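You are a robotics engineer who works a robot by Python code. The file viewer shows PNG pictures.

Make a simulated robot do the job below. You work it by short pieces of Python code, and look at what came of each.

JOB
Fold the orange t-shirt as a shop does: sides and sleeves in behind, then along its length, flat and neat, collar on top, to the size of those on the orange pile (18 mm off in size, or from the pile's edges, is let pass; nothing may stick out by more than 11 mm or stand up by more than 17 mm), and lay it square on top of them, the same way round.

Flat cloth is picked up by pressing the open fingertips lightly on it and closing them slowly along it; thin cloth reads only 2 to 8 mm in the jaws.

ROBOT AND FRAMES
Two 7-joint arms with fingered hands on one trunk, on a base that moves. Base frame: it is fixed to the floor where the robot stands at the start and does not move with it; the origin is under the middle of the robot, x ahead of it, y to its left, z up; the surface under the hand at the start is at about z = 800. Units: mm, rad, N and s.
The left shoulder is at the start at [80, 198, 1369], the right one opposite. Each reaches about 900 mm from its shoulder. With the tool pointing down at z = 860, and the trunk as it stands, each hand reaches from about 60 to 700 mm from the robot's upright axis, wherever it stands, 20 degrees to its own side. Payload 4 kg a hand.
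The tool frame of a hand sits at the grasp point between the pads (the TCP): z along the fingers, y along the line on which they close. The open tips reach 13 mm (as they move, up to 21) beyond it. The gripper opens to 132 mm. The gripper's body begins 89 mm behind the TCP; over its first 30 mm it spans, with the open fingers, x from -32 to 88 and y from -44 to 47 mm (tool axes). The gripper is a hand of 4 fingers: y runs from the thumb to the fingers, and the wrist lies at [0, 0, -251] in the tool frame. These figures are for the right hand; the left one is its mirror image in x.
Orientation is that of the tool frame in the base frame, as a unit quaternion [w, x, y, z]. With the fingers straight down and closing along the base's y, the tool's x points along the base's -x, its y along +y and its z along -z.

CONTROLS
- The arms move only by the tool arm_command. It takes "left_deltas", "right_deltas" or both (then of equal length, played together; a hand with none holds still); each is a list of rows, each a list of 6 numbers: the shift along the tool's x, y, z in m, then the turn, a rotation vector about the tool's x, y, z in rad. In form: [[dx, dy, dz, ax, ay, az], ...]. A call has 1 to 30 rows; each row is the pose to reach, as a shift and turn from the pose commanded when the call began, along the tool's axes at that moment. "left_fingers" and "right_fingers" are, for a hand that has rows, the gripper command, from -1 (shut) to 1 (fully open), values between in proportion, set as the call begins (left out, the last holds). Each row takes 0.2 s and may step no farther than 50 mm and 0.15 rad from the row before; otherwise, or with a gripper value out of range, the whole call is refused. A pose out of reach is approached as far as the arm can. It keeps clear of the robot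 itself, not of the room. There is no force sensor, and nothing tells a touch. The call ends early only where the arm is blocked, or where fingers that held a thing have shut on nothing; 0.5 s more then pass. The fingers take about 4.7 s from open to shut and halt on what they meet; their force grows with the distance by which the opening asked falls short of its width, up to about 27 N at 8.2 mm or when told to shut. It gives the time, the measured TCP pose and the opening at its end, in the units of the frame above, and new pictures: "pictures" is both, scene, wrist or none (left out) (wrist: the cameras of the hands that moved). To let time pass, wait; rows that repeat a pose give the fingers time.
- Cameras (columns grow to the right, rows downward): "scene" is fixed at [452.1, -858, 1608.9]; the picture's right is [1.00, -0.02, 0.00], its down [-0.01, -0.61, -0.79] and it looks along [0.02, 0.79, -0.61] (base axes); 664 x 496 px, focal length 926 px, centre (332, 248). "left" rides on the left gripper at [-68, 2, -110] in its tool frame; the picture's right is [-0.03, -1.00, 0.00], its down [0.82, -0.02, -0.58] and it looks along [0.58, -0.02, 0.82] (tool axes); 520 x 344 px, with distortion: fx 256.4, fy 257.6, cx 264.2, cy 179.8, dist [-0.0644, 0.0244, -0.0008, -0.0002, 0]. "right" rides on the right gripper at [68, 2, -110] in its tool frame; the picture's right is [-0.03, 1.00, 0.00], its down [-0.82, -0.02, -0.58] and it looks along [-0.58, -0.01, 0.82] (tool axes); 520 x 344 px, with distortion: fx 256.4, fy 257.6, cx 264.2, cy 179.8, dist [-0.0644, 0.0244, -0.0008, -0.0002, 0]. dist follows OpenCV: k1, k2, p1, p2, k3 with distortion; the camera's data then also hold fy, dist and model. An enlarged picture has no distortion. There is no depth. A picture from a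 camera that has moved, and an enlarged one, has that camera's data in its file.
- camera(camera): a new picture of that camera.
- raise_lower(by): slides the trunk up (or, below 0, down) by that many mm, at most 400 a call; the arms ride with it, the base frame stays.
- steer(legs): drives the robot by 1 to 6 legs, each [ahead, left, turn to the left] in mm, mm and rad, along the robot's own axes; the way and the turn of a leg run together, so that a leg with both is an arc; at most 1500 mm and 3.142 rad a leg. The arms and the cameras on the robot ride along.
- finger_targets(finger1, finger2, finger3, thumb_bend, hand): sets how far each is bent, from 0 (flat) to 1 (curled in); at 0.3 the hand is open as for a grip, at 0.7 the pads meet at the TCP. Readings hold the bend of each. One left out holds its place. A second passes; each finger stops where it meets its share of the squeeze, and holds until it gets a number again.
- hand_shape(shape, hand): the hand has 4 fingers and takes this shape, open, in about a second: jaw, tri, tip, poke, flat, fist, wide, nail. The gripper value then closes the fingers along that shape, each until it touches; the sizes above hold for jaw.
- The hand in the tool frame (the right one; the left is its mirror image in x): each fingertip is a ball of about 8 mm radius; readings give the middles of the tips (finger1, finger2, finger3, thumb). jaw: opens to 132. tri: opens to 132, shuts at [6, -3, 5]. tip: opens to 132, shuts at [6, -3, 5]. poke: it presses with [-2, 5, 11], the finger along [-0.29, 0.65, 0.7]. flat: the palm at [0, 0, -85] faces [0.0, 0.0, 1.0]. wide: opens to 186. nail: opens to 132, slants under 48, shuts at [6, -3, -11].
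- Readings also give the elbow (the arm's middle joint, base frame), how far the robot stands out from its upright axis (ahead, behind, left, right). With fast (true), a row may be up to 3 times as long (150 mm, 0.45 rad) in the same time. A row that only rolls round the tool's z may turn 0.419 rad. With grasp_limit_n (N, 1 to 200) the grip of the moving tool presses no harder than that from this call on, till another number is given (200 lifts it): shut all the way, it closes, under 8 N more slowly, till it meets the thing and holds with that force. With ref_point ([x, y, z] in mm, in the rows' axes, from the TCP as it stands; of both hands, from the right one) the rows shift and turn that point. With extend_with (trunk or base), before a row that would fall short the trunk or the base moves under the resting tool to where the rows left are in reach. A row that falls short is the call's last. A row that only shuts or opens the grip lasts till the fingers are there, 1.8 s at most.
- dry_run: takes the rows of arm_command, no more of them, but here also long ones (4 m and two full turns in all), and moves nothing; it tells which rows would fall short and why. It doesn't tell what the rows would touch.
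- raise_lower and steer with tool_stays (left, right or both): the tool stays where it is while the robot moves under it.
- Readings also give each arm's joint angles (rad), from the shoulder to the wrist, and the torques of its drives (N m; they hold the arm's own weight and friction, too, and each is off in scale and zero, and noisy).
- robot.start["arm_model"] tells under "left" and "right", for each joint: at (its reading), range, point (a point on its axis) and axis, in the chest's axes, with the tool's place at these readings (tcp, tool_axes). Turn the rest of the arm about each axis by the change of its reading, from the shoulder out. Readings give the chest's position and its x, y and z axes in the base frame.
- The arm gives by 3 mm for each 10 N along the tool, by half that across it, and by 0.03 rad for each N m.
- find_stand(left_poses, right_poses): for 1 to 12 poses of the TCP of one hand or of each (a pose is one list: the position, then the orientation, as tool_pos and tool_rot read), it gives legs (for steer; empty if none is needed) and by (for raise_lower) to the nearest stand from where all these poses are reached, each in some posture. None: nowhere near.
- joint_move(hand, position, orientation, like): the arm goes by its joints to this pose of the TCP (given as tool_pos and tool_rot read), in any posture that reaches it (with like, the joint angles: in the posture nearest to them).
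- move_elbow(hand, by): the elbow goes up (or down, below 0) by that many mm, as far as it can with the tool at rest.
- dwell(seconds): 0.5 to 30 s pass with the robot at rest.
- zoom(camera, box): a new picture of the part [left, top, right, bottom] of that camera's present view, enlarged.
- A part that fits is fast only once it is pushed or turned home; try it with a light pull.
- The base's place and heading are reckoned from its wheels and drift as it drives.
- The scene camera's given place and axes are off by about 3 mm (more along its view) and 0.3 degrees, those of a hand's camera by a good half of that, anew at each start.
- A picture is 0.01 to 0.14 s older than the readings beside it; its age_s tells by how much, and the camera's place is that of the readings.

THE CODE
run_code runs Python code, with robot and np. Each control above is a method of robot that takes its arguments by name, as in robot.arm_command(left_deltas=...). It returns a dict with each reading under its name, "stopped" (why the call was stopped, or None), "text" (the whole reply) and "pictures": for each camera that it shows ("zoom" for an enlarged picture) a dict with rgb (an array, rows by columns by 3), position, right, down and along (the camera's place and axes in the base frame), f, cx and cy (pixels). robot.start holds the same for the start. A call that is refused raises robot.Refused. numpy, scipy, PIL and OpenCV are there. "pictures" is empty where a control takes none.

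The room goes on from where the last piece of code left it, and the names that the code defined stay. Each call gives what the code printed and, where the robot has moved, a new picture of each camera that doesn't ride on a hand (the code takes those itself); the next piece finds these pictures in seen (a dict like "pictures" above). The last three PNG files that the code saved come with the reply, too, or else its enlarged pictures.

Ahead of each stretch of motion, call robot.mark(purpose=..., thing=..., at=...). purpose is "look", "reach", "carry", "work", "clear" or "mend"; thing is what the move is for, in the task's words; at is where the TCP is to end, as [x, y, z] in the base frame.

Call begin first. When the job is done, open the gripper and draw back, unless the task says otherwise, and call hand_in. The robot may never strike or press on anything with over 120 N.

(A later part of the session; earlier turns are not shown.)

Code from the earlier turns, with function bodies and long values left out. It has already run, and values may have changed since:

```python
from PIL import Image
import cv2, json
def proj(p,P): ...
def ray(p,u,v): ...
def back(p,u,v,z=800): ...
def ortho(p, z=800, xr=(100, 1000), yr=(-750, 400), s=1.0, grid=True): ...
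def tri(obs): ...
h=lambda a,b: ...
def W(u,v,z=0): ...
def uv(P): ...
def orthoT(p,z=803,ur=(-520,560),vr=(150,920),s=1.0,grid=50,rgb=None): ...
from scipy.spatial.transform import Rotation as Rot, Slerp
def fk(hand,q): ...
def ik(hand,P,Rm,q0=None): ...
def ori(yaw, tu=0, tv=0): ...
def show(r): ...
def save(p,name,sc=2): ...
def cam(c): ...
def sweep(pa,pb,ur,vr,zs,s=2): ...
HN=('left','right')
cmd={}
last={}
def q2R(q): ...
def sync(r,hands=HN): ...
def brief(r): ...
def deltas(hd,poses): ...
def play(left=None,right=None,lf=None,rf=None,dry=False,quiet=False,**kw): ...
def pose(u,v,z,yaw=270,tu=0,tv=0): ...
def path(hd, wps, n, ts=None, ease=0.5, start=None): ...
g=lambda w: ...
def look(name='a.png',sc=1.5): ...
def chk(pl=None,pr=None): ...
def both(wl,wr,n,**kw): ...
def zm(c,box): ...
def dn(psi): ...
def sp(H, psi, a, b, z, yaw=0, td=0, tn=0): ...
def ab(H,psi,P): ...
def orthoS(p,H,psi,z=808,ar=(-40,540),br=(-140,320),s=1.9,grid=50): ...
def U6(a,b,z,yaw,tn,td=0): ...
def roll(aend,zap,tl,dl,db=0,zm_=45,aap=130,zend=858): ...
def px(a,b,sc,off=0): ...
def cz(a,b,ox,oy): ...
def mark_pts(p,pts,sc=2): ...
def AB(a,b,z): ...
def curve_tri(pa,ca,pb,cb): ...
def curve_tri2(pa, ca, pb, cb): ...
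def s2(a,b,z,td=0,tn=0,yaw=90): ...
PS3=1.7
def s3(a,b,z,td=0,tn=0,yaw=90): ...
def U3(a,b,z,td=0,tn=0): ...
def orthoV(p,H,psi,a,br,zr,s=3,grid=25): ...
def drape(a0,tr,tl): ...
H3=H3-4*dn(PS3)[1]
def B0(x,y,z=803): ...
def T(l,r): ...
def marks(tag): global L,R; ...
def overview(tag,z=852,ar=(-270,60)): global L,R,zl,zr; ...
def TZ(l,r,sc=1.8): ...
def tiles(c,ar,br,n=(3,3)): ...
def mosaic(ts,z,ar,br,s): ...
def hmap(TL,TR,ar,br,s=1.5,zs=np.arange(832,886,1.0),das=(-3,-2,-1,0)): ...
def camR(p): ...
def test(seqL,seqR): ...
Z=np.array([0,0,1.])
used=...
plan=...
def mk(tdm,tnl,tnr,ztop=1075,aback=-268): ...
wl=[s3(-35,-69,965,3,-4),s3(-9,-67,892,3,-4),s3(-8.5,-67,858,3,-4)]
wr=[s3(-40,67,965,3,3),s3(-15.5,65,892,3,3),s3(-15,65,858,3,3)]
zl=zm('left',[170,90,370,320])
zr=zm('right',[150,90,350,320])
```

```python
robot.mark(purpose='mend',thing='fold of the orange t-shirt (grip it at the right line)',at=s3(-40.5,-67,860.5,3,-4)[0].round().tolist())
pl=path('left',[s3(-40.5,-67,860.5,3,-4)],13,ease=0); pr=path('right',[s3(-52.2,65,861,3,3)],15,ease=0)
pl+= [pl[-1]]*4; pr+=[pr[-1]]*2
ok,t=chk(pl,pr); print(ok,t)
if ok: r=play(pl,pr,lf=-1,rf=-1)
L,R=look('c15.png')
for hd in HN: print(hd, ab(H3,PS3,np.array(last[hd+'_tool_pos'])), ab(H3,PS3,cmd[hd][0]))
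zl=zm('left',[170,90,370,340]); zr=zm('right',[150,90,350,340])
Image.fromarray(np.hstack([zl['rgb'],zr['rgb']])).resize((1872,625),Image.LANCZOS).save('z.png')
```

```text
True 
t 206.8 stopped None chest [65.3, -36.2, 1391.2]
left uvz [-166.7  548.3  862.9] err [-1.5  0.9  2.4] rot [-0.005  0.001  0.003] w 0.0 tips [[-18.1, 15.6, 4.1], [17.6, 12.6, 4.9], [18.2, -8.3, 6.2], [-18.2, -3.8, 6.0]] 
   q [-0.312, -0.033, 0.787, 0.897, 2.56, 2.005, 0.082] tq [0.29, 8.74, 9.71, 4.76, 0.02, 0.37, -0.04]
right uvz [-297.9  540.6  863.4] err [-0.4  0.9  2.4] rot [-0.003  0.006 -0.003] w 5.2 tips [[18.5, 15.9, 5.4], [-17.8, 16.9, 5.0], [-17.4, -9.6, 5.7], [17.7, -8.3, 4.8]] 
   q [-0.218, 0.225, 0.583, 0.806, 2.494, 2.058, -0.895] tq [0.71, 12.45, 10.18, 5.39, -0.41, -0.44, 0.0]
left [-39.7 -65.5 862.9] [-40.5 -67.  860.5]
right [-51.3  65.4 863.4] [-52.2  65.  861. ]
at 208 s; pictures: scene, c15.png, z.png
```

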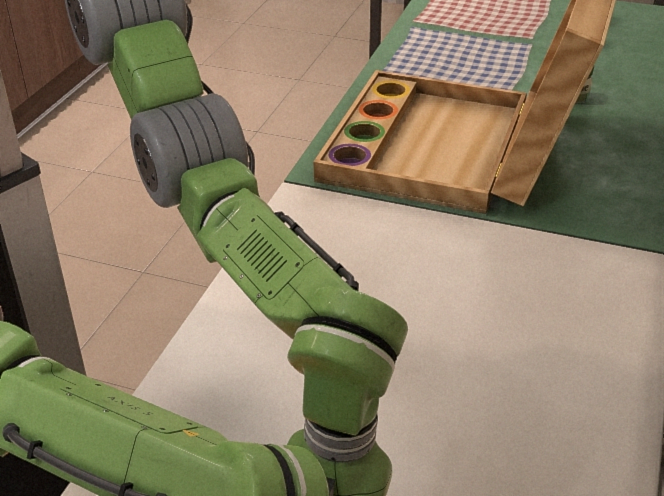

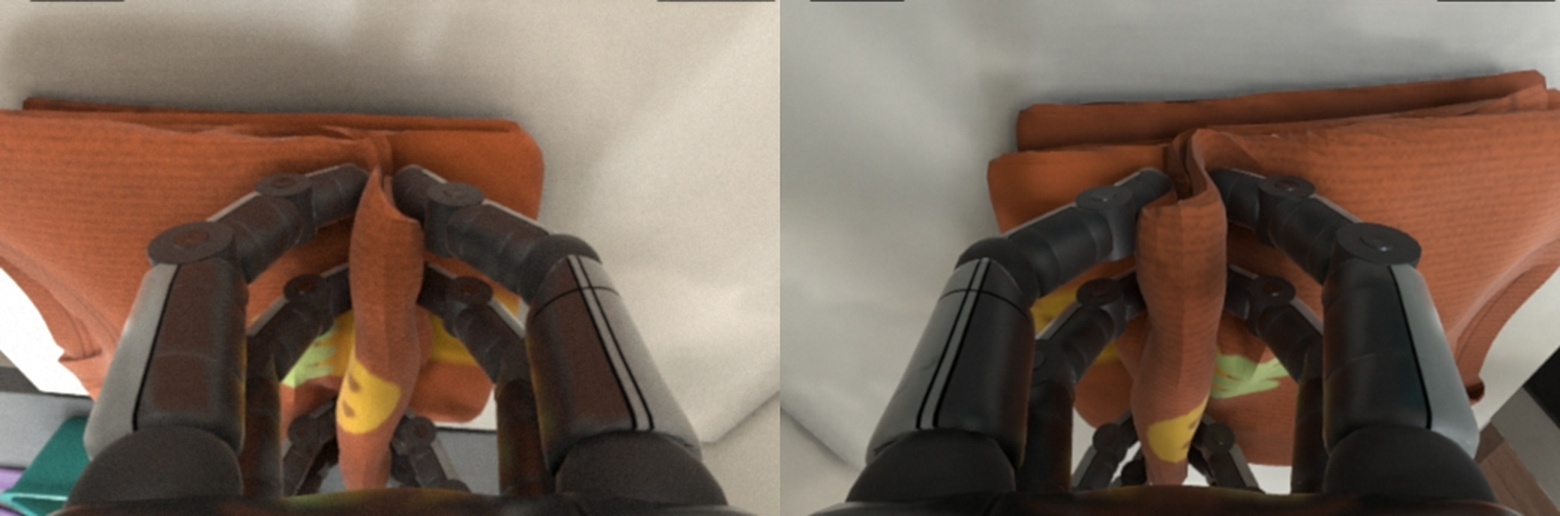

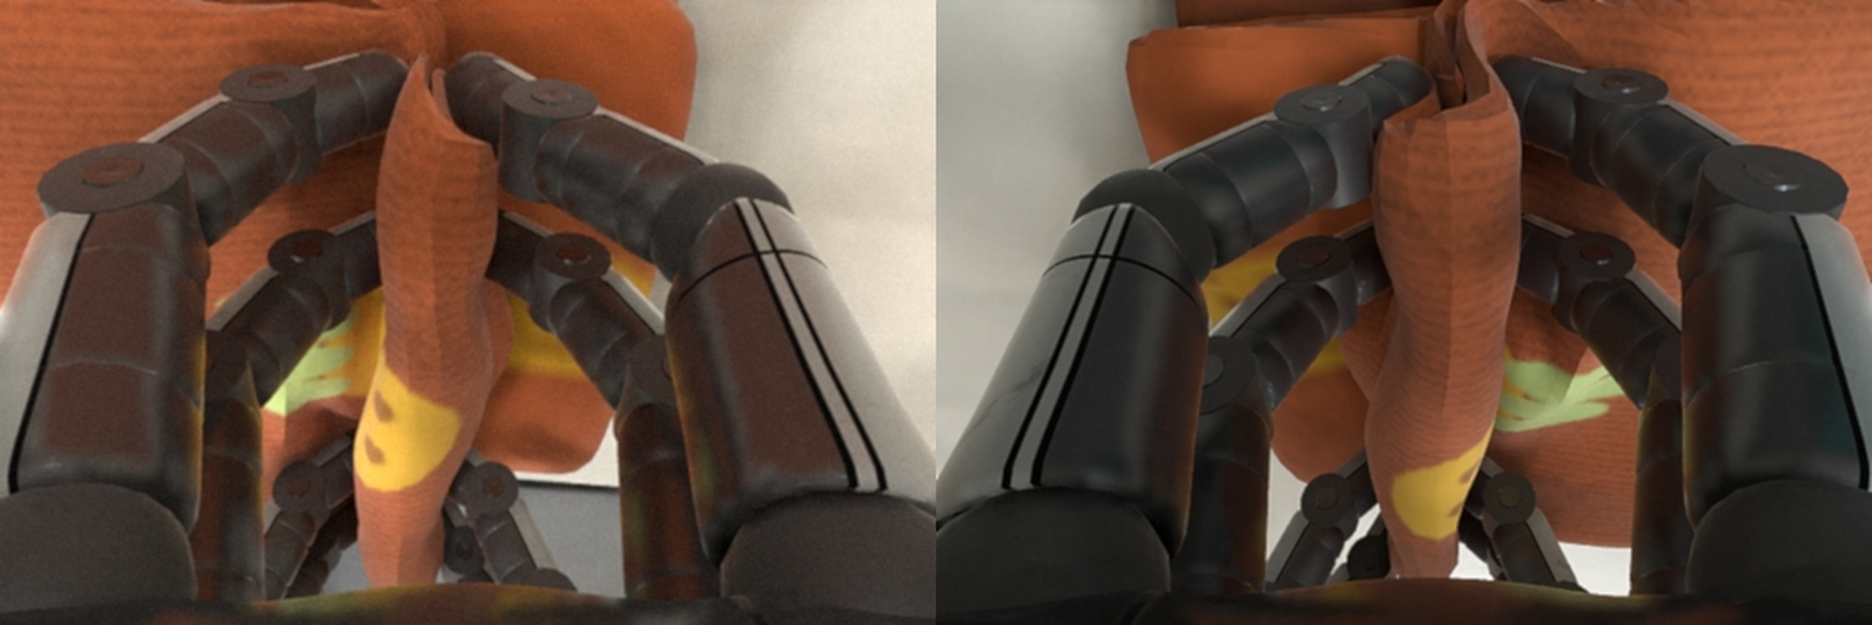

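```python
def pair(a,z,td,da,dz,bc=-1.0,hw=66.0):
    return s3(a+da/2,bc-hw,z+dz/2,td,-4), s3(a-da/2,bc+hw,z-dz/2,td,3)
def seq(rows): 
    ps=[pair(*r_) for r_ in rows]; return [p[0] for p in ps],[p[1] for p in ps]
wl,wr=seq([(-60,900,0,9,2,-1,65.7),(-112,965,-4,4,4.5,-1,65.5),(-165,1025,-8,1,5.5,-1,65.5),(-212,1078,-12,0,5.5,-1.5,65.5),(-255,1076,-14,0,5.5,-2,65.5),(-270,1050,-14,0,5.5,-2,65.5)])
robot.mark(purpose='mend',thing='orange t-shirt (lift it to lay it down afresh)',at=wl[-1][0].round().tolist())
r=both(wl,wr,20,ts=[3,6.5,10,13.5,17,20],ease=0.4)
if r:
    L,R=look('c16.png'); L43,R43=L,R
    for hd in HN: print(hd, ab(H3,PS3,np.array(last[hd+'_tool_pos'])), ab(H3,PS3,cmd[hd][0]))
    zl=zm('left',[130,0,400,180]); zr=zm('right',[130,0,400,180])
    Image.fromarray(np.hstack([zl['rgb'],zr['rgb']])).resize((1872,625),Image.LANCZOS).save('z.png')
```

```text
t 212.7 stopped None chest [63.6, -35.8, 1391.2]
left uvz [-172.3  316.8 1053. ] err [-0.8 -1.2  0.3] rot [ 0.002  0.001 -0.003] w 0.0 tips [[-18.1, 14.6, 4.8], [17.6, 12.6, 4.9], [18.2, -8.3, 6.2], [-18.1, -4.6, 6.3]] 
   q [-1.059, -0.78, 1.492, 1.407, 1.731, 2.7, 0.209] tq [0.64, 4.34, 12.37, 6.09, -0.25, -0.14, -0.07]
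right uvz [-302.8  320.7 1046.6] err [-0.3 -1.2 -0.6] rot [-0.001  0.001 -0.005] w 5.7 tips [[18.1, 15.1, 4.0], [-18.2, 15.6, 4.3], [-17.6, -8.9, 6.2], [17.7, -8.3, 4.8]] 
   q [0.056, -0.997, 1.272, 1.894, 2.264, 2.585, -1.445] tq [-0.41, 0.84, 10.24, 6.68, 0.03, -0.04, 0.0]
left [-271.2  -66.8 1053. ] [-270.   -67.5 1052.7]
right [-271.2   63.8 1046.6] [-270.    63.5 1047.2]
at 214 s; pictures: scene, c16.png, z.png
```

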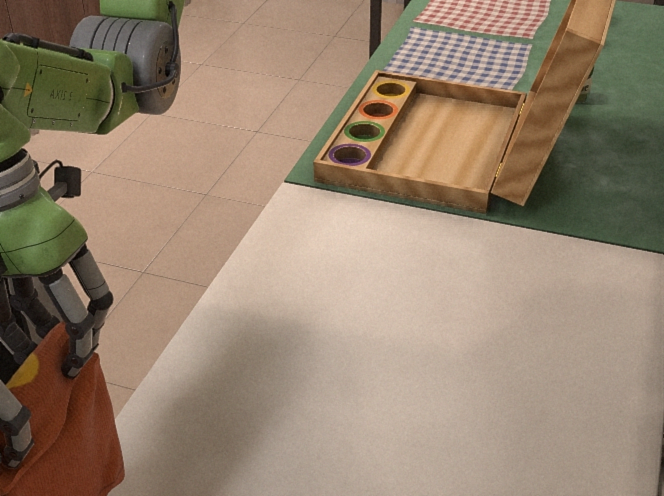

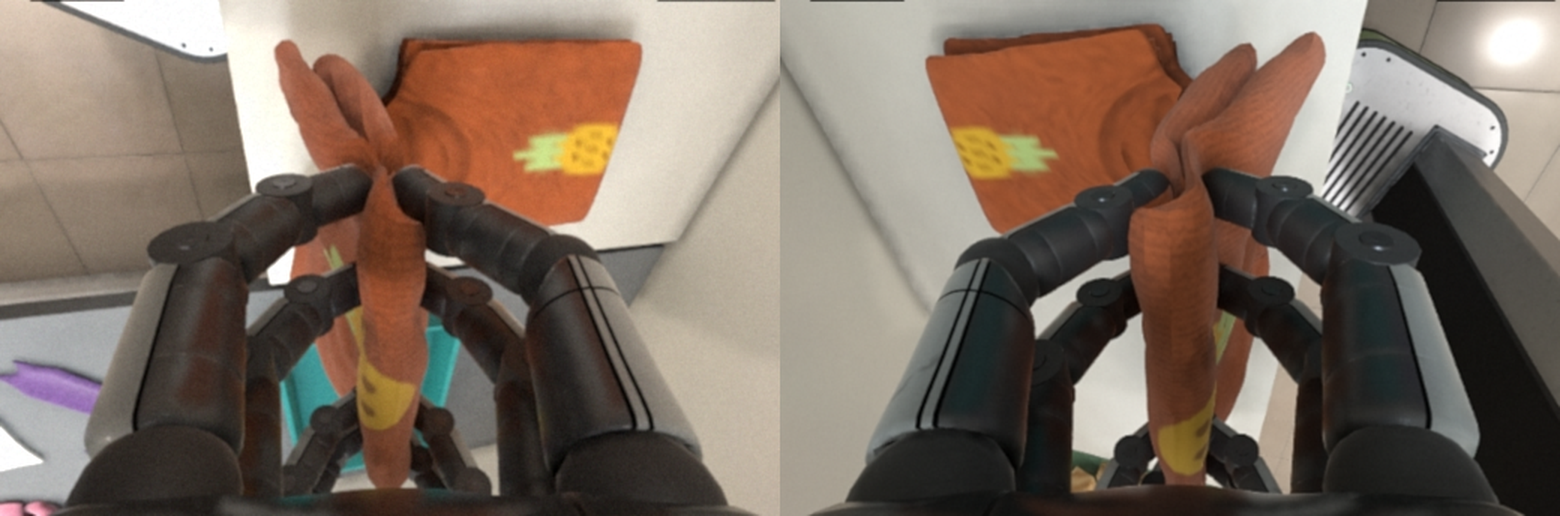

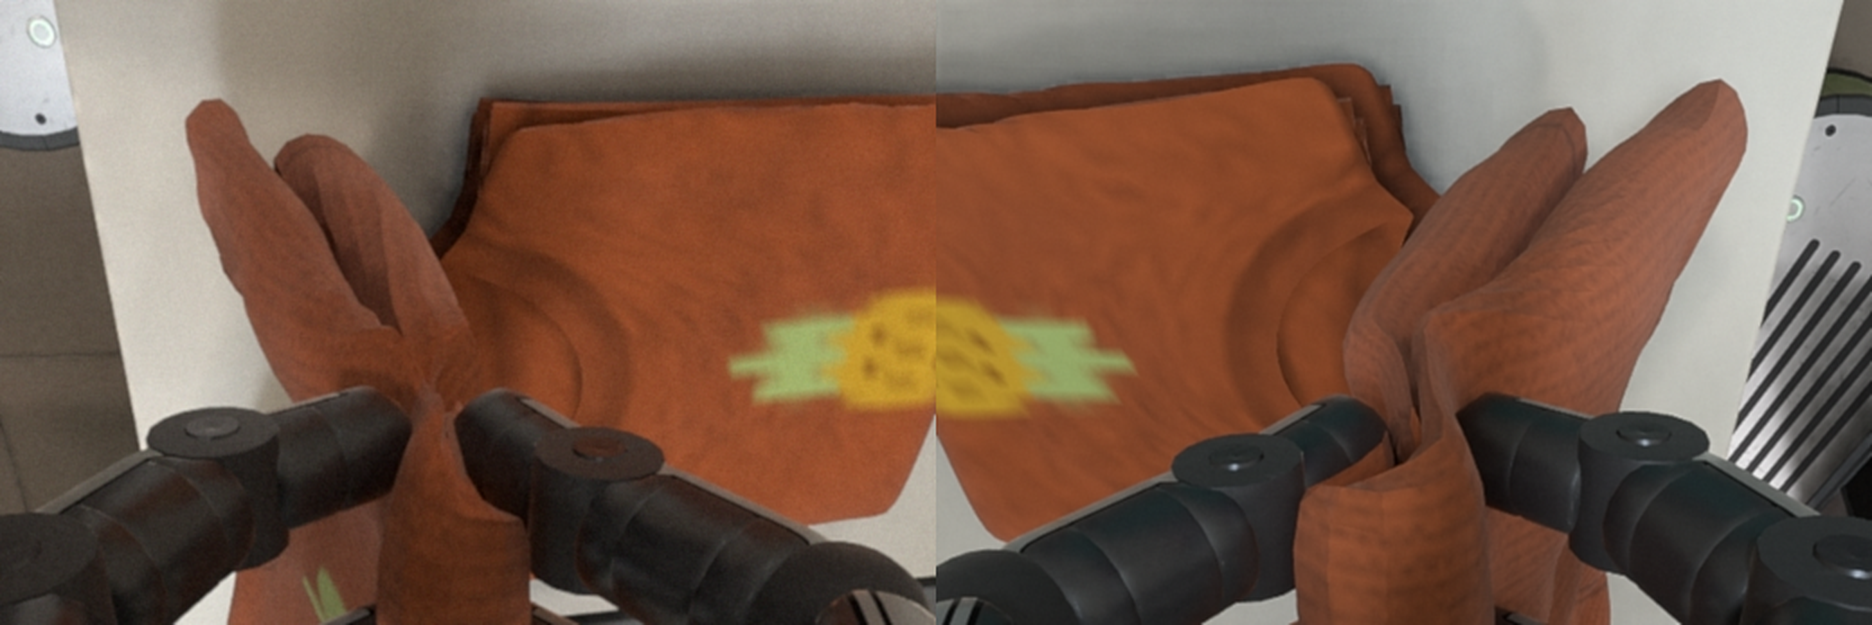

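```python
for z in (835,850,865):
    print(z,'L shoulder',ab(H3,PS3,back(zl,*px(210,100,1.8),z)),'L hem',ab(H3,PS3,back(zl,*px(315,135,1.8),z)),'| R shoulder',ab(H3,PS3,back(zr,*px(1720,80,1.8,520),z)),'R hem',ab(H3,PS3,back(zr,*px(1570,110,1.8,520),z)))
print('leaf tip',TZ((729,371),(1133,367)))
AR2,BR2=(-330,40),(-125,125)
TL,TR=tiles('left',(-330,40),BR2,(3,2)),tiles('right',(-330,40),BR2,(3,2))
def gridded(m,ar,br,s,step=20):
    im=np.ascontiguousarray(m.clip(0,255).astype(np.uint8)); ov=im.copy()
    for a in range(int(np.ceil(ar[0]/step)*step),ar[1],step): y=int(round((ar[1]-a)*s)); cv2.line(ov,(0,y),(im.shape[1],y),(0,255,255),1)
    for b in range(int(np.ceil(br[0]/step)*step),br[1],step): x=int(round((b-br[0])*s)); cv2.line(ov,(x,0),(x,im.shape[0]),(0,255,255),1)
    im=cv2.addWeighted(im,.78,ov,.22,0)
    for a in range(int(np.ceil(ar[0]/step)*step),ar[1],step): cv2.putText(im,str(a),(1,int((ar[1]-a)*s)-2),0,0.38,(40,40,255),1)
    for b in range(int(np.ceil(br[0]/step)*step),br[1],step): cv2.putText(im,str(b),(int((b-br[0])*s)+1,11),0,0.38,(40,40,255),1)
    return im
Image.fromarray(np.hstack([gridded(mosaic(t,834,AR2,BR2,2.6),AR2,BR2,2.6) for t in (TL,TR)])).save('m.png')
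```

```text
835 L shoulder [-301.4  -97.6  835. ] L hem [-269.8  -87.7  835. ] | R shoulder [-316.7  104.2  835. ] R hem [-273.1   96.8  835. ]
850 L shoulder [-301.2  -99.8  850. ] L hem [-271.1  -90.3  850. ] | R shoulder [-315.8  105.9  850. ] R hem [-274.3   98.8  850. ]
865 L shoulder [-301.1 -101.9  865. ] L hem [-272.5  -92.9  865. ] | R shoulder [-314.9  107.6  865. ] R hem [-275.5  100.8  865. ]
leaf tip (array([-98.9,   3.9, 836.4]), array([0.7, 0.7]))
at 218 s; pictures: m.png
```

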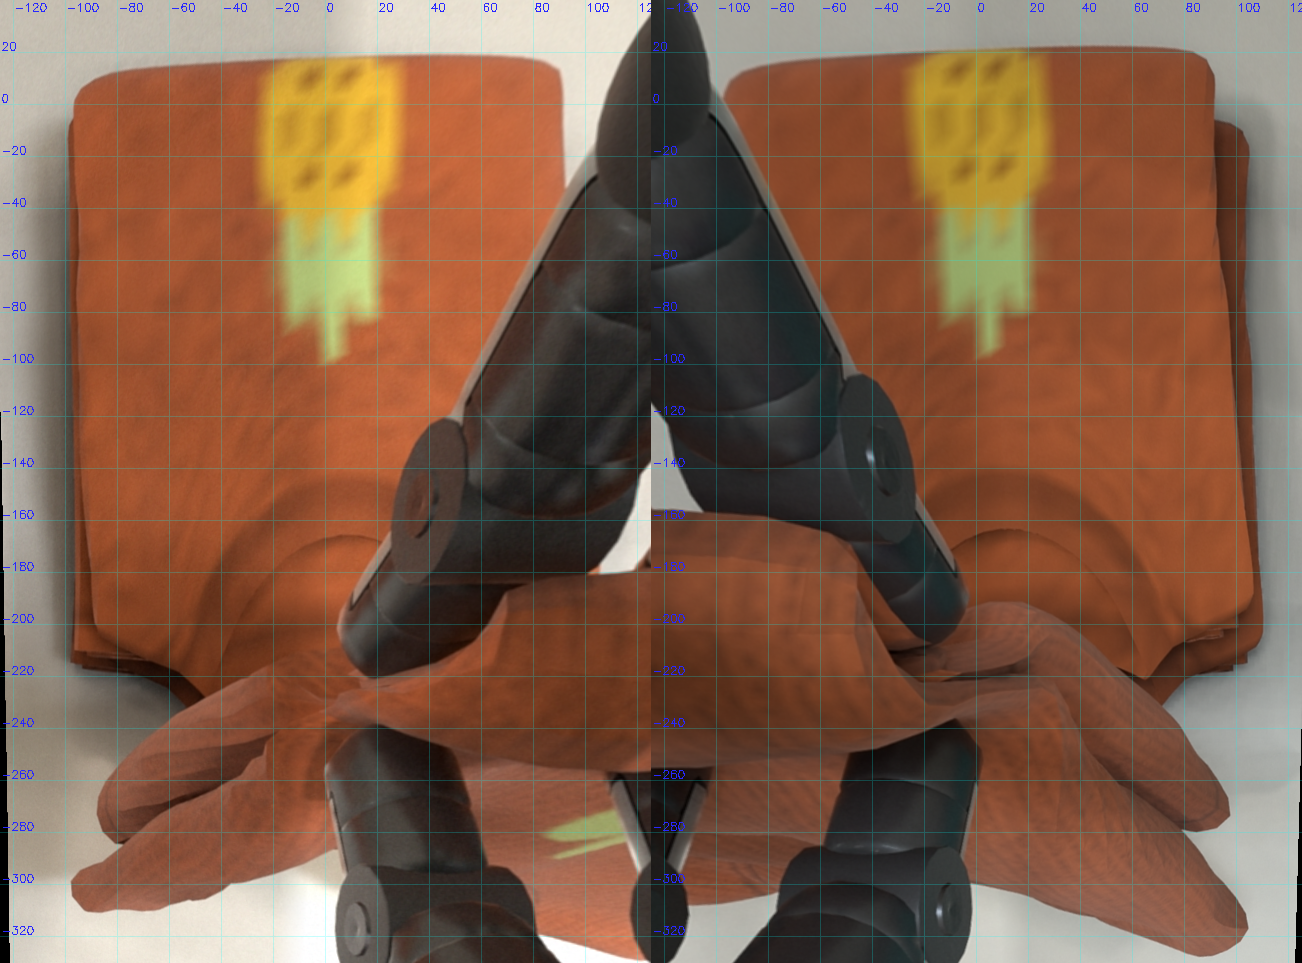

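```python
zl=zm('left',[200,220,320,330]); zr=zm('right',[205,225,325,335])
Image.fromarray(np.hstack([zl['rgb'],zr['rgb']])).resize((1872,625),Image.LANCZOS).save('z.png')
save(zm('scene',[0,300,200,496]),'zs.png',1.5)
```

```text
at 220 s; pictures: z.png, zs.png
```

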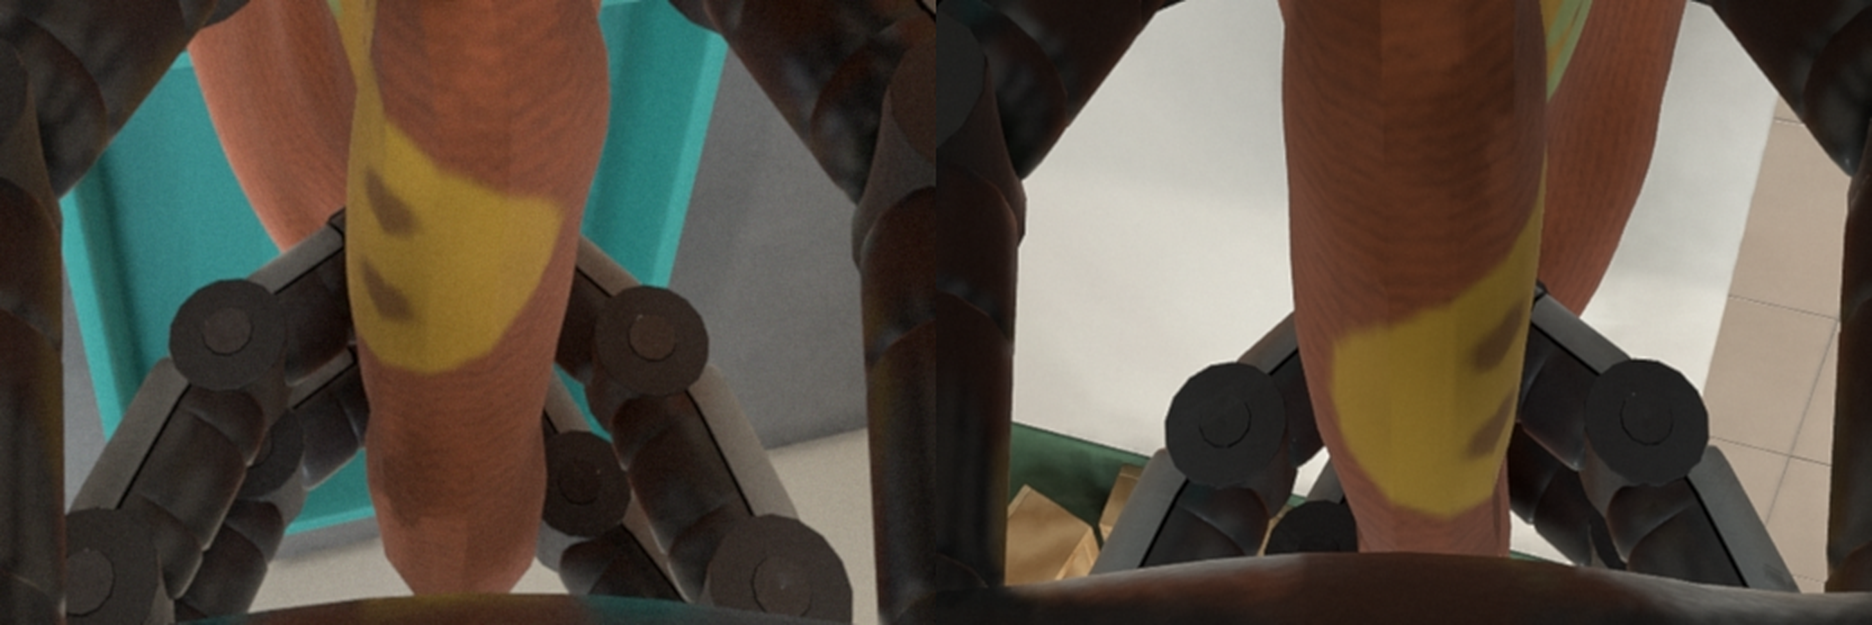

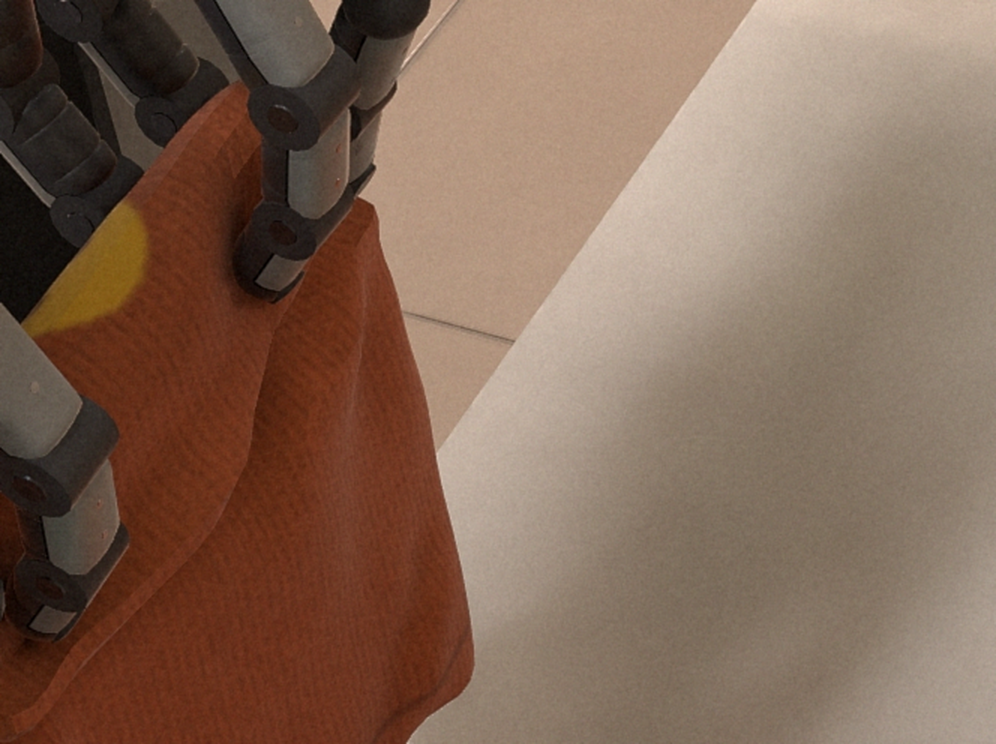

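```python
za=zm('scene',[0,400,100,496]); zb=zm('scene',[50,420,150,496])
zc=zm('right',[215,60,325,150]); zd=zm('right',[250,10,380,110]); ze=zm('left',[200,70,310,150]); zf=zm('left',[170,10,290,100])
def rs(p): return np.array(Image.fromarray(p['rgb']).resize((880,587),Image.LANCZOS))
Image.fromarray(np.hstack([np.array(Image.fromarray(p['rgb']).resize((880,657),Image.LANCZOS)) for p in (za,zb)])).save('zs.png')
Image.fromarray(np.vstack([np.hstack([rs(ze),rs(zc)]),np.hstack([rs(zf),rs(zd)])])).save('z.png')
for hd in HN: print(hd,last[hd+'_fingertips'])
```

```text
left [[-18.1, 14.6, 4.8], [17.6, 12.6, 4.9], [18.2, -8.3, 6.2], [-18.1, -4.6, 6.3]]
right [[18.1, 15.1, 4.0], [-18.2, 15.6, 4.3], [-17.6, -8.9, 6.2], [17.7, -8.3, 4.8]]
at 220 s; pictures: zs.png, z.png
```

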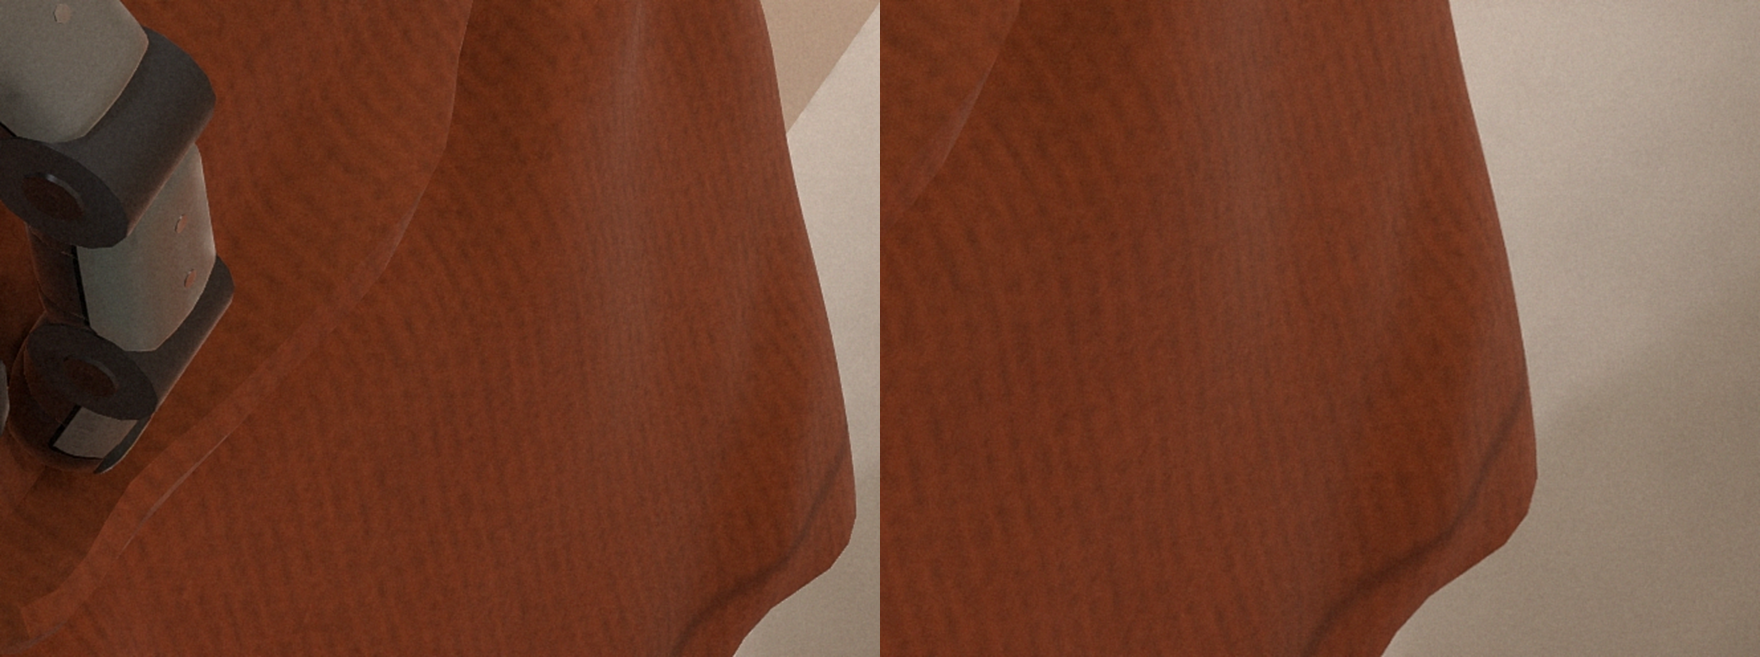

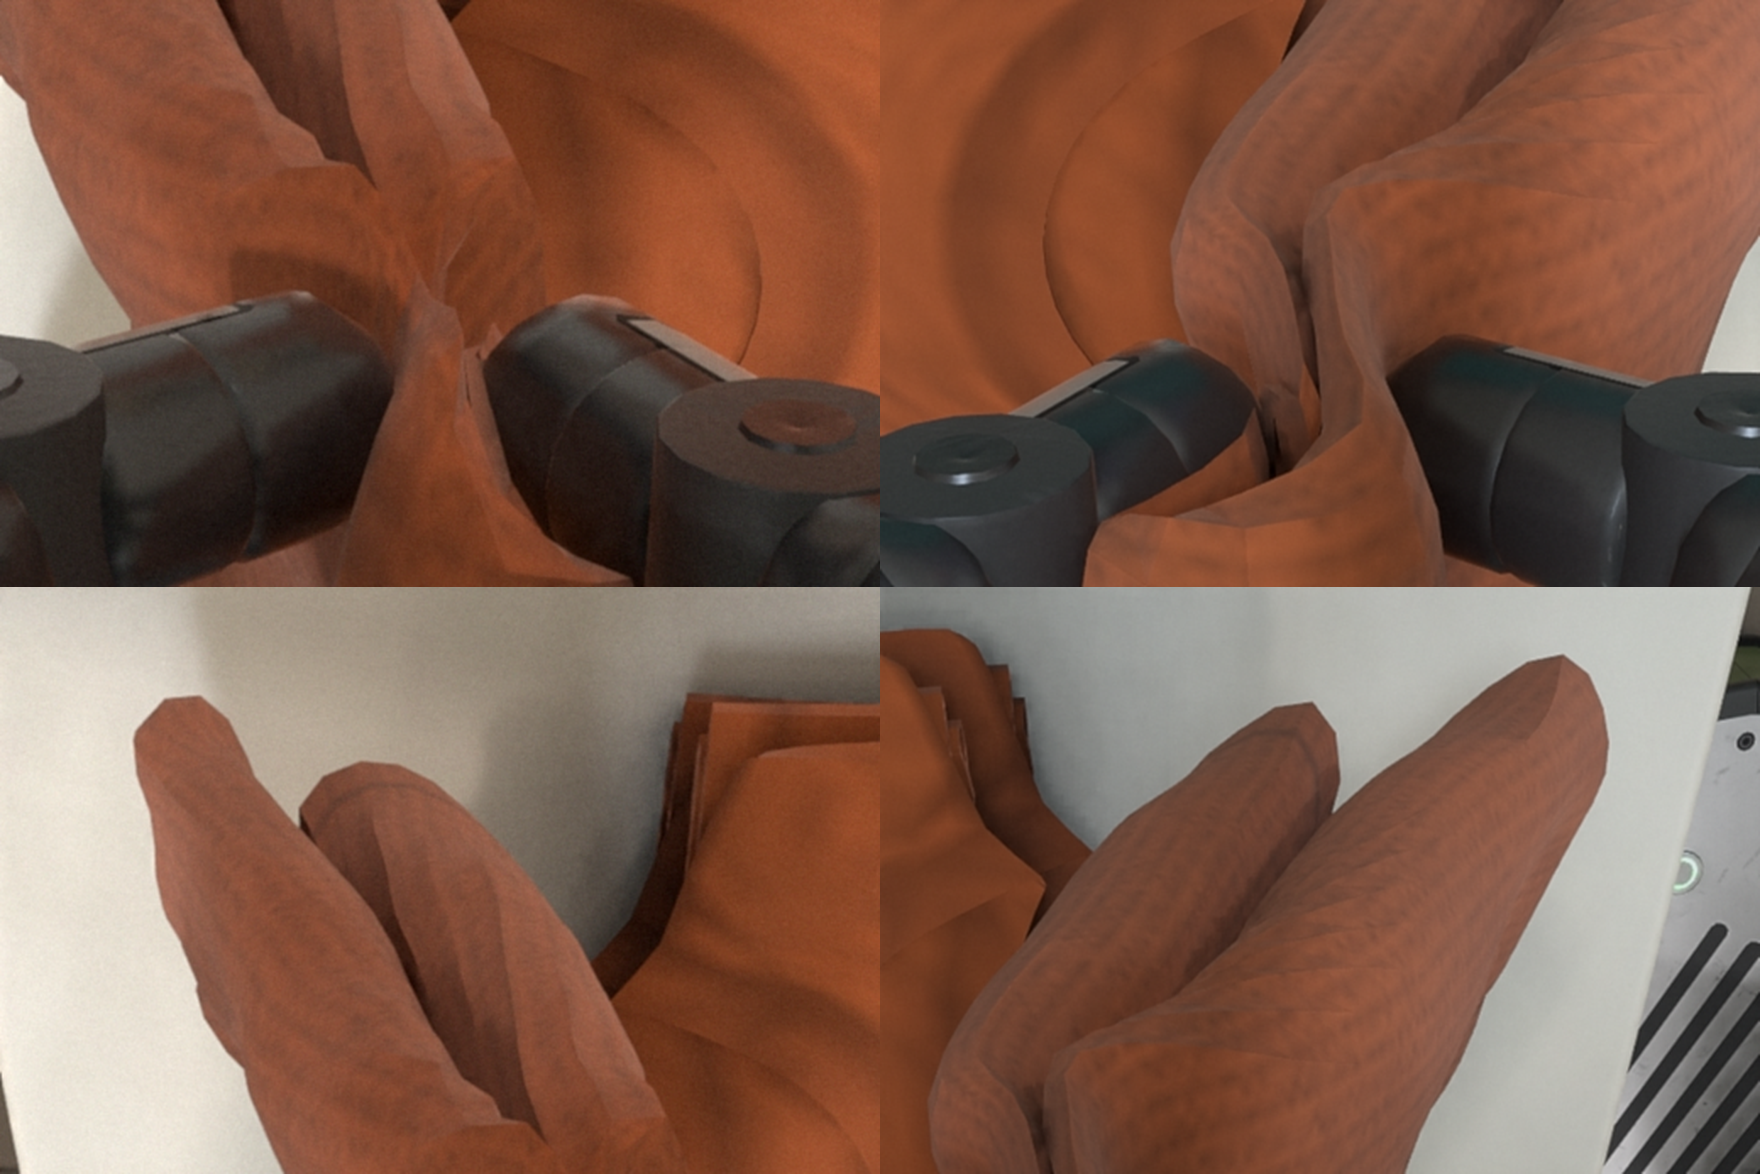

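```python
print([k for k in last if 'bend' in k or 'finger' in k])
def pivot(hd,pt,th):
    P_,R_=cmd[hd]; Rn=R_@Rot.from_rotvec([0,th,0]).as_matrix(); pt=np.array(pt,float)
    return (P_+R_@pt-Rn@pt,Rn)
tgt=pivot('right',[18,3.4,4.5],-0.35)
def arc(hd,pt,th,n):
    s=np.arange(1,n+1)/n; s=.5*s+.5*(.5-.5*np.cos(np.pi*s)); return [pivot(hd,pt,th*x) for x in s]
pr=arc('right',[18,3.4,4.5],-0.35,4)
print(chk(None,pr), ab(H3,PS3,tgt[0]), 'wrist',ab(H3,PS3,tgt[0]-251*tgt[1][:,2]))
if chk(None,pr)[0]:
    robot.mark(purpose='mend',thing='pleat caught in the right grip on the orange t-shirt',at=tgt[0].round().tolist())
    r=robot.finger_targets(hand='right',finger2=0.61,finger3=0.61); last.update(r)
    print(r['stopped'],{k:r[k] for k in r if k.startswith('right') and ('bend' in k or 'finger' in k or 'width' in k)})
    za=zm('scene',[0,350,150,496]); zc=zm('right',[190,50,350,240])
    Image.fromarray(np.hstack([np.array(Image.fromarray(p['rgb']).resize((int(640*p['rgb'].shape[1]/p['rgb'].shape[0]),640),Image.LANCZOS)) for p in (za,zc)])).save('z.png')
```

```text
['left_bend', 'left_fingertips', 'right_bend', 'right_fingertips']
(False, "right hand would fall short: row 2, 3, 4 (row 2: the arm would meet the robot's body; short by 2.0 mm and 0.14 rad; no clear posture reaches the last pose from here; it does with the base -71.0 mm ahead and 71.0 to the left; it does with the tool turned by [-0.209, -0.105, -0.122] rad about the base axes; with extend_with the robot looks for a place from which the rows are in reach)\n") [-271.4   66.4 1052.8] wrist [-327.9  164.6 1276.8]
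at 220 s; pictures: scene
```

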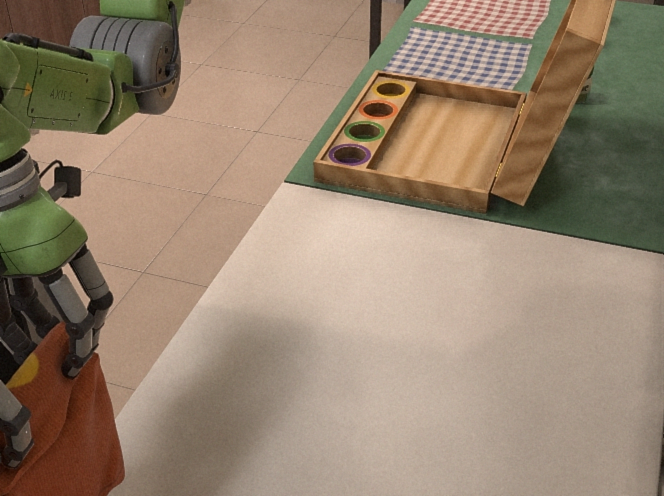

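```python
print(last['right_bend'],last['left_bend'])
def piv(P,pt,th):
    P_,R_=P; Rn=R_@Rot.from_rotvec([0,th,0]).as_matrix(); pt=np.array(pt,float); return (P_+R_@pt-Rn@pt,Rn)
for a,z,td in ((-270,1050,0),(-250,1050,-5),(-235,1048,-8),(-235,1048,0),(-215,1045,-6),(-215,1045,2),(-195,1040,-3)):
    pl_,pr_=pair(a,z,td,0,5.5,0,65.5)
    res=[]
    for th in (-0.26,-0.35):
        ok,t=chk([pl_,pl_,pl_],[pr_,piv(pr_,[18,3.4,4.5],th/2),piv(pr_,[18,3.4,4.5],th)]); res.append((ok,t[:130]))
    print(a,z,td,res)
```

```text
[0.66, 0.66, 0.69, 0.7] [0.66, 0.67, 0.69, 0.7]
-270 1050 0 [(False, 'right hand would fall short: row 2, 3 (row 2: joint 3, 6 at its end (1 is at the shoulder); short by 3.0 mm and 0.087 rad; no clea'), (False, 'right hand would fall short: row 2, 3 (row 2: joint 3, 6 at its end (1 is at the shoulder); short by 4.0 mm and 0.122 rad; no clea')]
-250 1050 -5 [(False, "right hand would fall short: row 3 (row 3: the arm would meet the robot's body; short by 1.0 mm and 0.087 rad; no clear posture re"), (False, "right hand would fall short: row 3 (row 3: the arm would meet the robot's body; short by 3.0 mm and 0.175 rad; no clear posture re")]
-235 1048 -8 [(False, "right hand would fall short: row 3 (row 3: the arm would meet the robot's body; short by 1.0 mm and 0.07 rad; no clear posture rea"), (False, "right hand would fall short: row 3 (row 3: the arm would meet the robot's body; short by 3.0 mm and 0.157 rad; no clear posture re")]
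-235 1048 0 [(False, 'right hand would fall short: row 2, 3 (row 2: joint 3, 6 at its end (1 is at the shoulder); short by 2.0 mm and 0.052 rad; no clea'), (False, 'right hand would fall short: row 2, 3 (row 2: joint 3, 6 at its end (1 is at the shoulder); short by 4.0 mm and 0.087 rad; no clea')]
-215 1045 -6 [(True, ''), (False, "right hand would fall short: row 3 (row 3: the arm would meet the robot's body; short by 1.0 mm and 0.087 rad; no clear posture re")]
-215 1045 2 [(False, 'right hand would fall short: row 2, 3 (row 2: joint 3, 6 at its end (1 is at the shoulder); short by 3.0 mm and 0.07 rad; no clear'), (False, 'right hand would fall short: row 2, 3 (row 2: joint 3, 6 at its end (1 is at the shoulder); short by 4.0 mm and 0.122 rad; no clea')]
-195 1040 -3 [(True, ''), (True, '')]
at 220 s; pictures: scene
```

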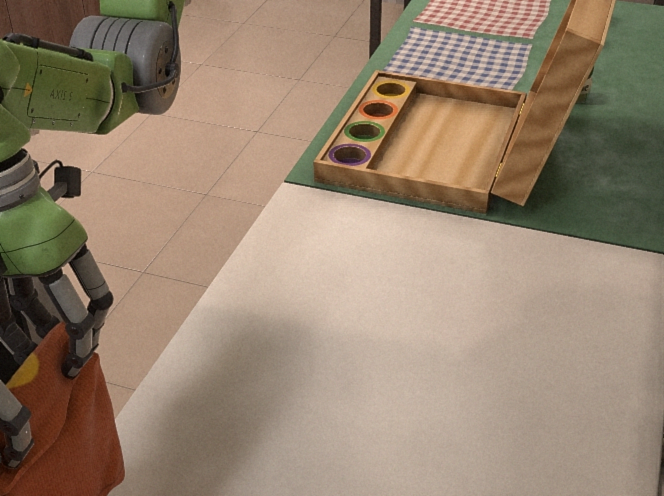

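```python
wl,wr=seq([(-252,1041,-12,0,5.5,0,65.5),(-197,1040,-3.5,0,5.5,1,65.5)])
ok,t=chk([wl[0],wl[1],wl[1],wl[1]],[wr[0],wr[1],piv(wr[1],[18,3.4,4.5],-0.17),piv(wr[1],[18,3.4,4.5],-0.35)]); print(ok,t[:200])
if ok:
    robot.mark(purpose='mend',thing='orange t-shirt (lay it down afresh on the pile)',at=wl[-1][0].round().tolist())
    r=both(wl,wr,7,ts=[2.2,7],ease=0.7)
    L,R=look('c17.png')
    zl=zm('left',[130,0,400,180]); zr=zm('right',[130,0,400,180])
    Image.fromarray(np.hstack([zl['rgb'],zr['rgb']])).resize((1872,625),Image.LANCZOS).save('z.png')
    save(zm('scene',[40,360,240,496]),'zs.png',1.5)
```

```text
True 
t 221.4 stopped None chest [64.5, -36.4, 1397.2]
left uvz [-173.2  390.4 1042.6] err [-0.9 -0.7 -0.2] rot [-0.001 -0.002  0.002] w 0.0 tips [[-18.1, 14.6, 4.8], [17.6, 12.6, 4.9], [18.0, -8.0, 6.2], [-18.1, -4.6, 6.3]] 
   q [-0.698, -0.623, 1.442, 1.276, 1.991, 2.67, -0.007] tq [0.11, 6.03, 12.3, 6.59, -0.11, -0.07, 0.01]
right uvz [-303.7  394.2 1037.1] err [-0.4 -0.7 -0.2] rot [ 0.001  0.    -0.   ] w 5.7 tips [[17.2, 15.2, 4.6], [-18.4, 16.4, 4.1], [-17.6, -8.9, 6.2], [18.3, -6.8, 4.4]] 
   q [-0.108, -0.693, 1.48, 1.278, 2.042, 2.73, -1.461] tq [0.51, 5.8, 12.4, 7.34, 0.01, -0.13, 0.05]
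at 222 s; pictures: scene, c17.png, z.png, zs.png
```

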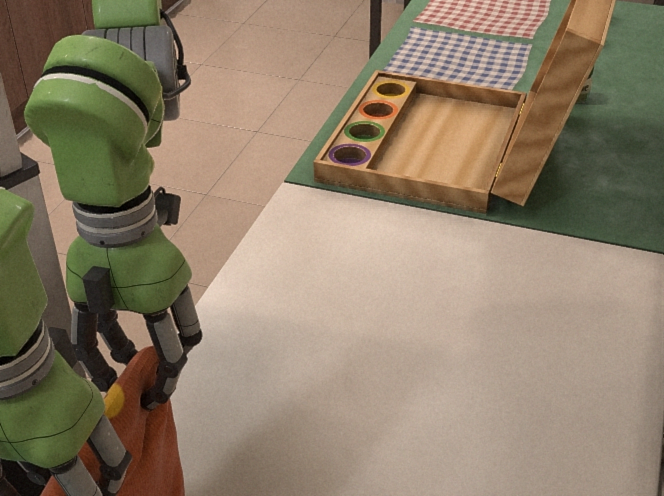

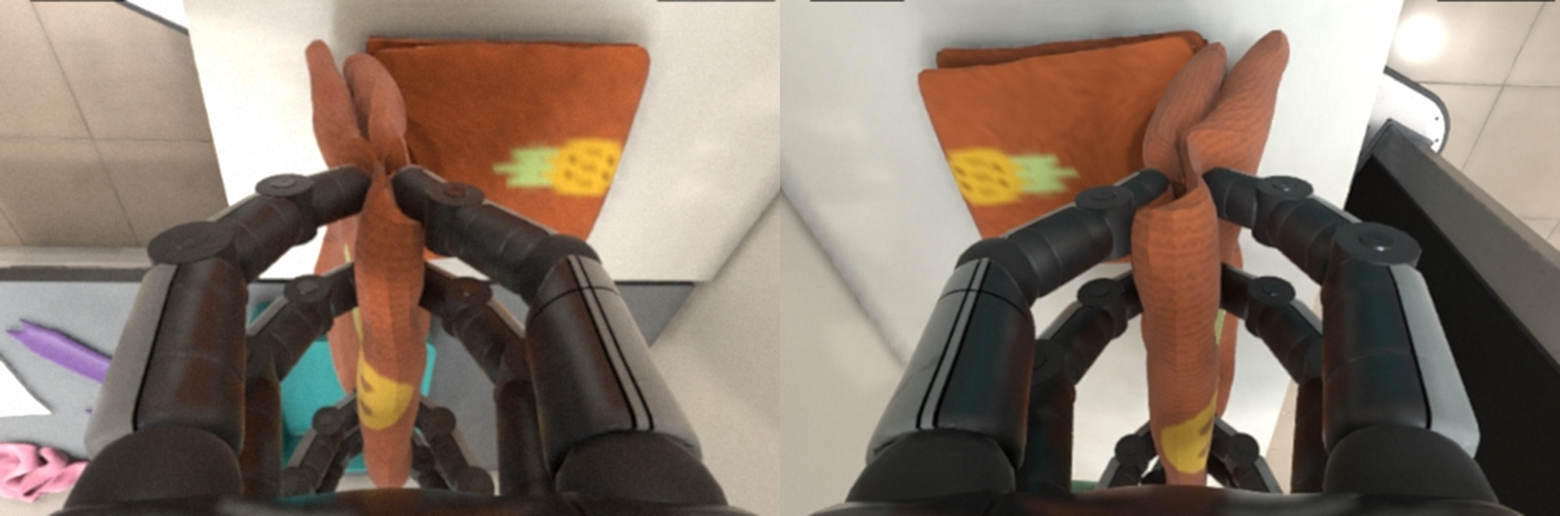

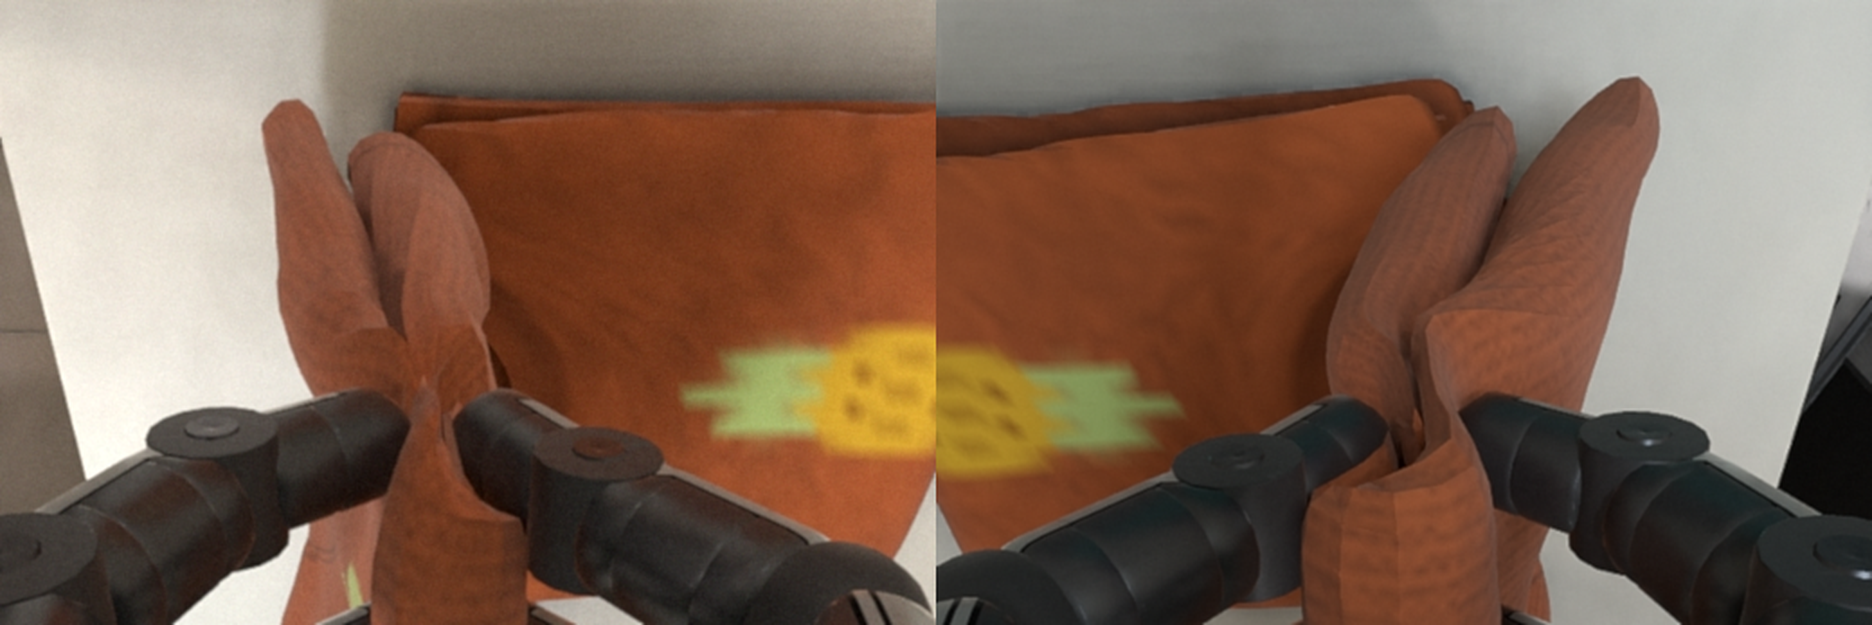

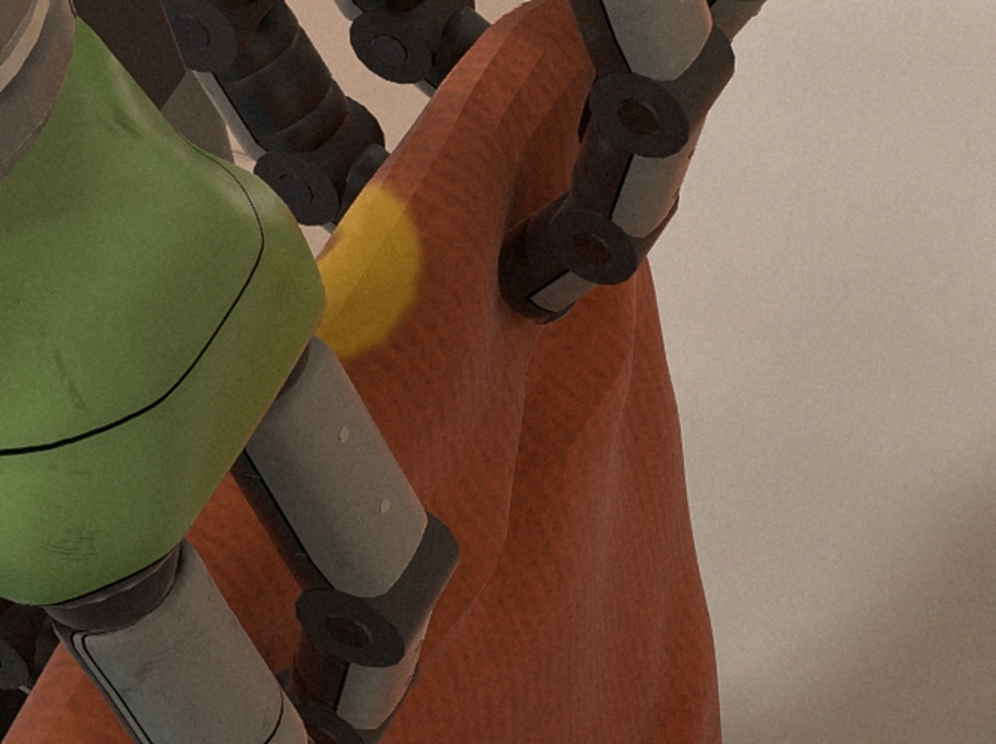

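```python
def rlook(tag):
    global L,R
    L,R=cam('left'),cam('right')
    za=zm('scene',[40,360,240,496]); zc=zm('right',[170,20,380,260]); zb=zm('left',[190,170,330,330])
    Image.fromarray(np.hstack([np.array(Image.fromarray(p['rgb']).resize((int(460*p['rgb'].shape[1]/p['rgb'].shape[0]),460),Image.LANCZOS)) for p in (za,zb,zc)])).save(tag)
pr=arc('right',[18,3.4,4.5],-0.35,4); ok,t=chk(None,pr); print(ok,t[:200])
if ok:
    robot.mark(purpose='mend',thing='pleat caught in the right grip on the orange t-shirt',at=pr[-1][0].round().tolist())
    r=robot.finger_targets(hand='right',finger2=0.61,finger3=0.62); last.update(r)
    print(r['stopped'],r['right_bend'],r['right_fingertips'])
    rlook('z0.png')
```

```text
True 
None [0.66, 0.61, 0.63, 0.7] [[17.2, 15.2, 4.6], [-17.8, 23.6, 5.8], [-17.8, -19.8, 5.0], [18.3, -6.8, 4.4]]
at 224 s; pictures: scene, z0.png
```

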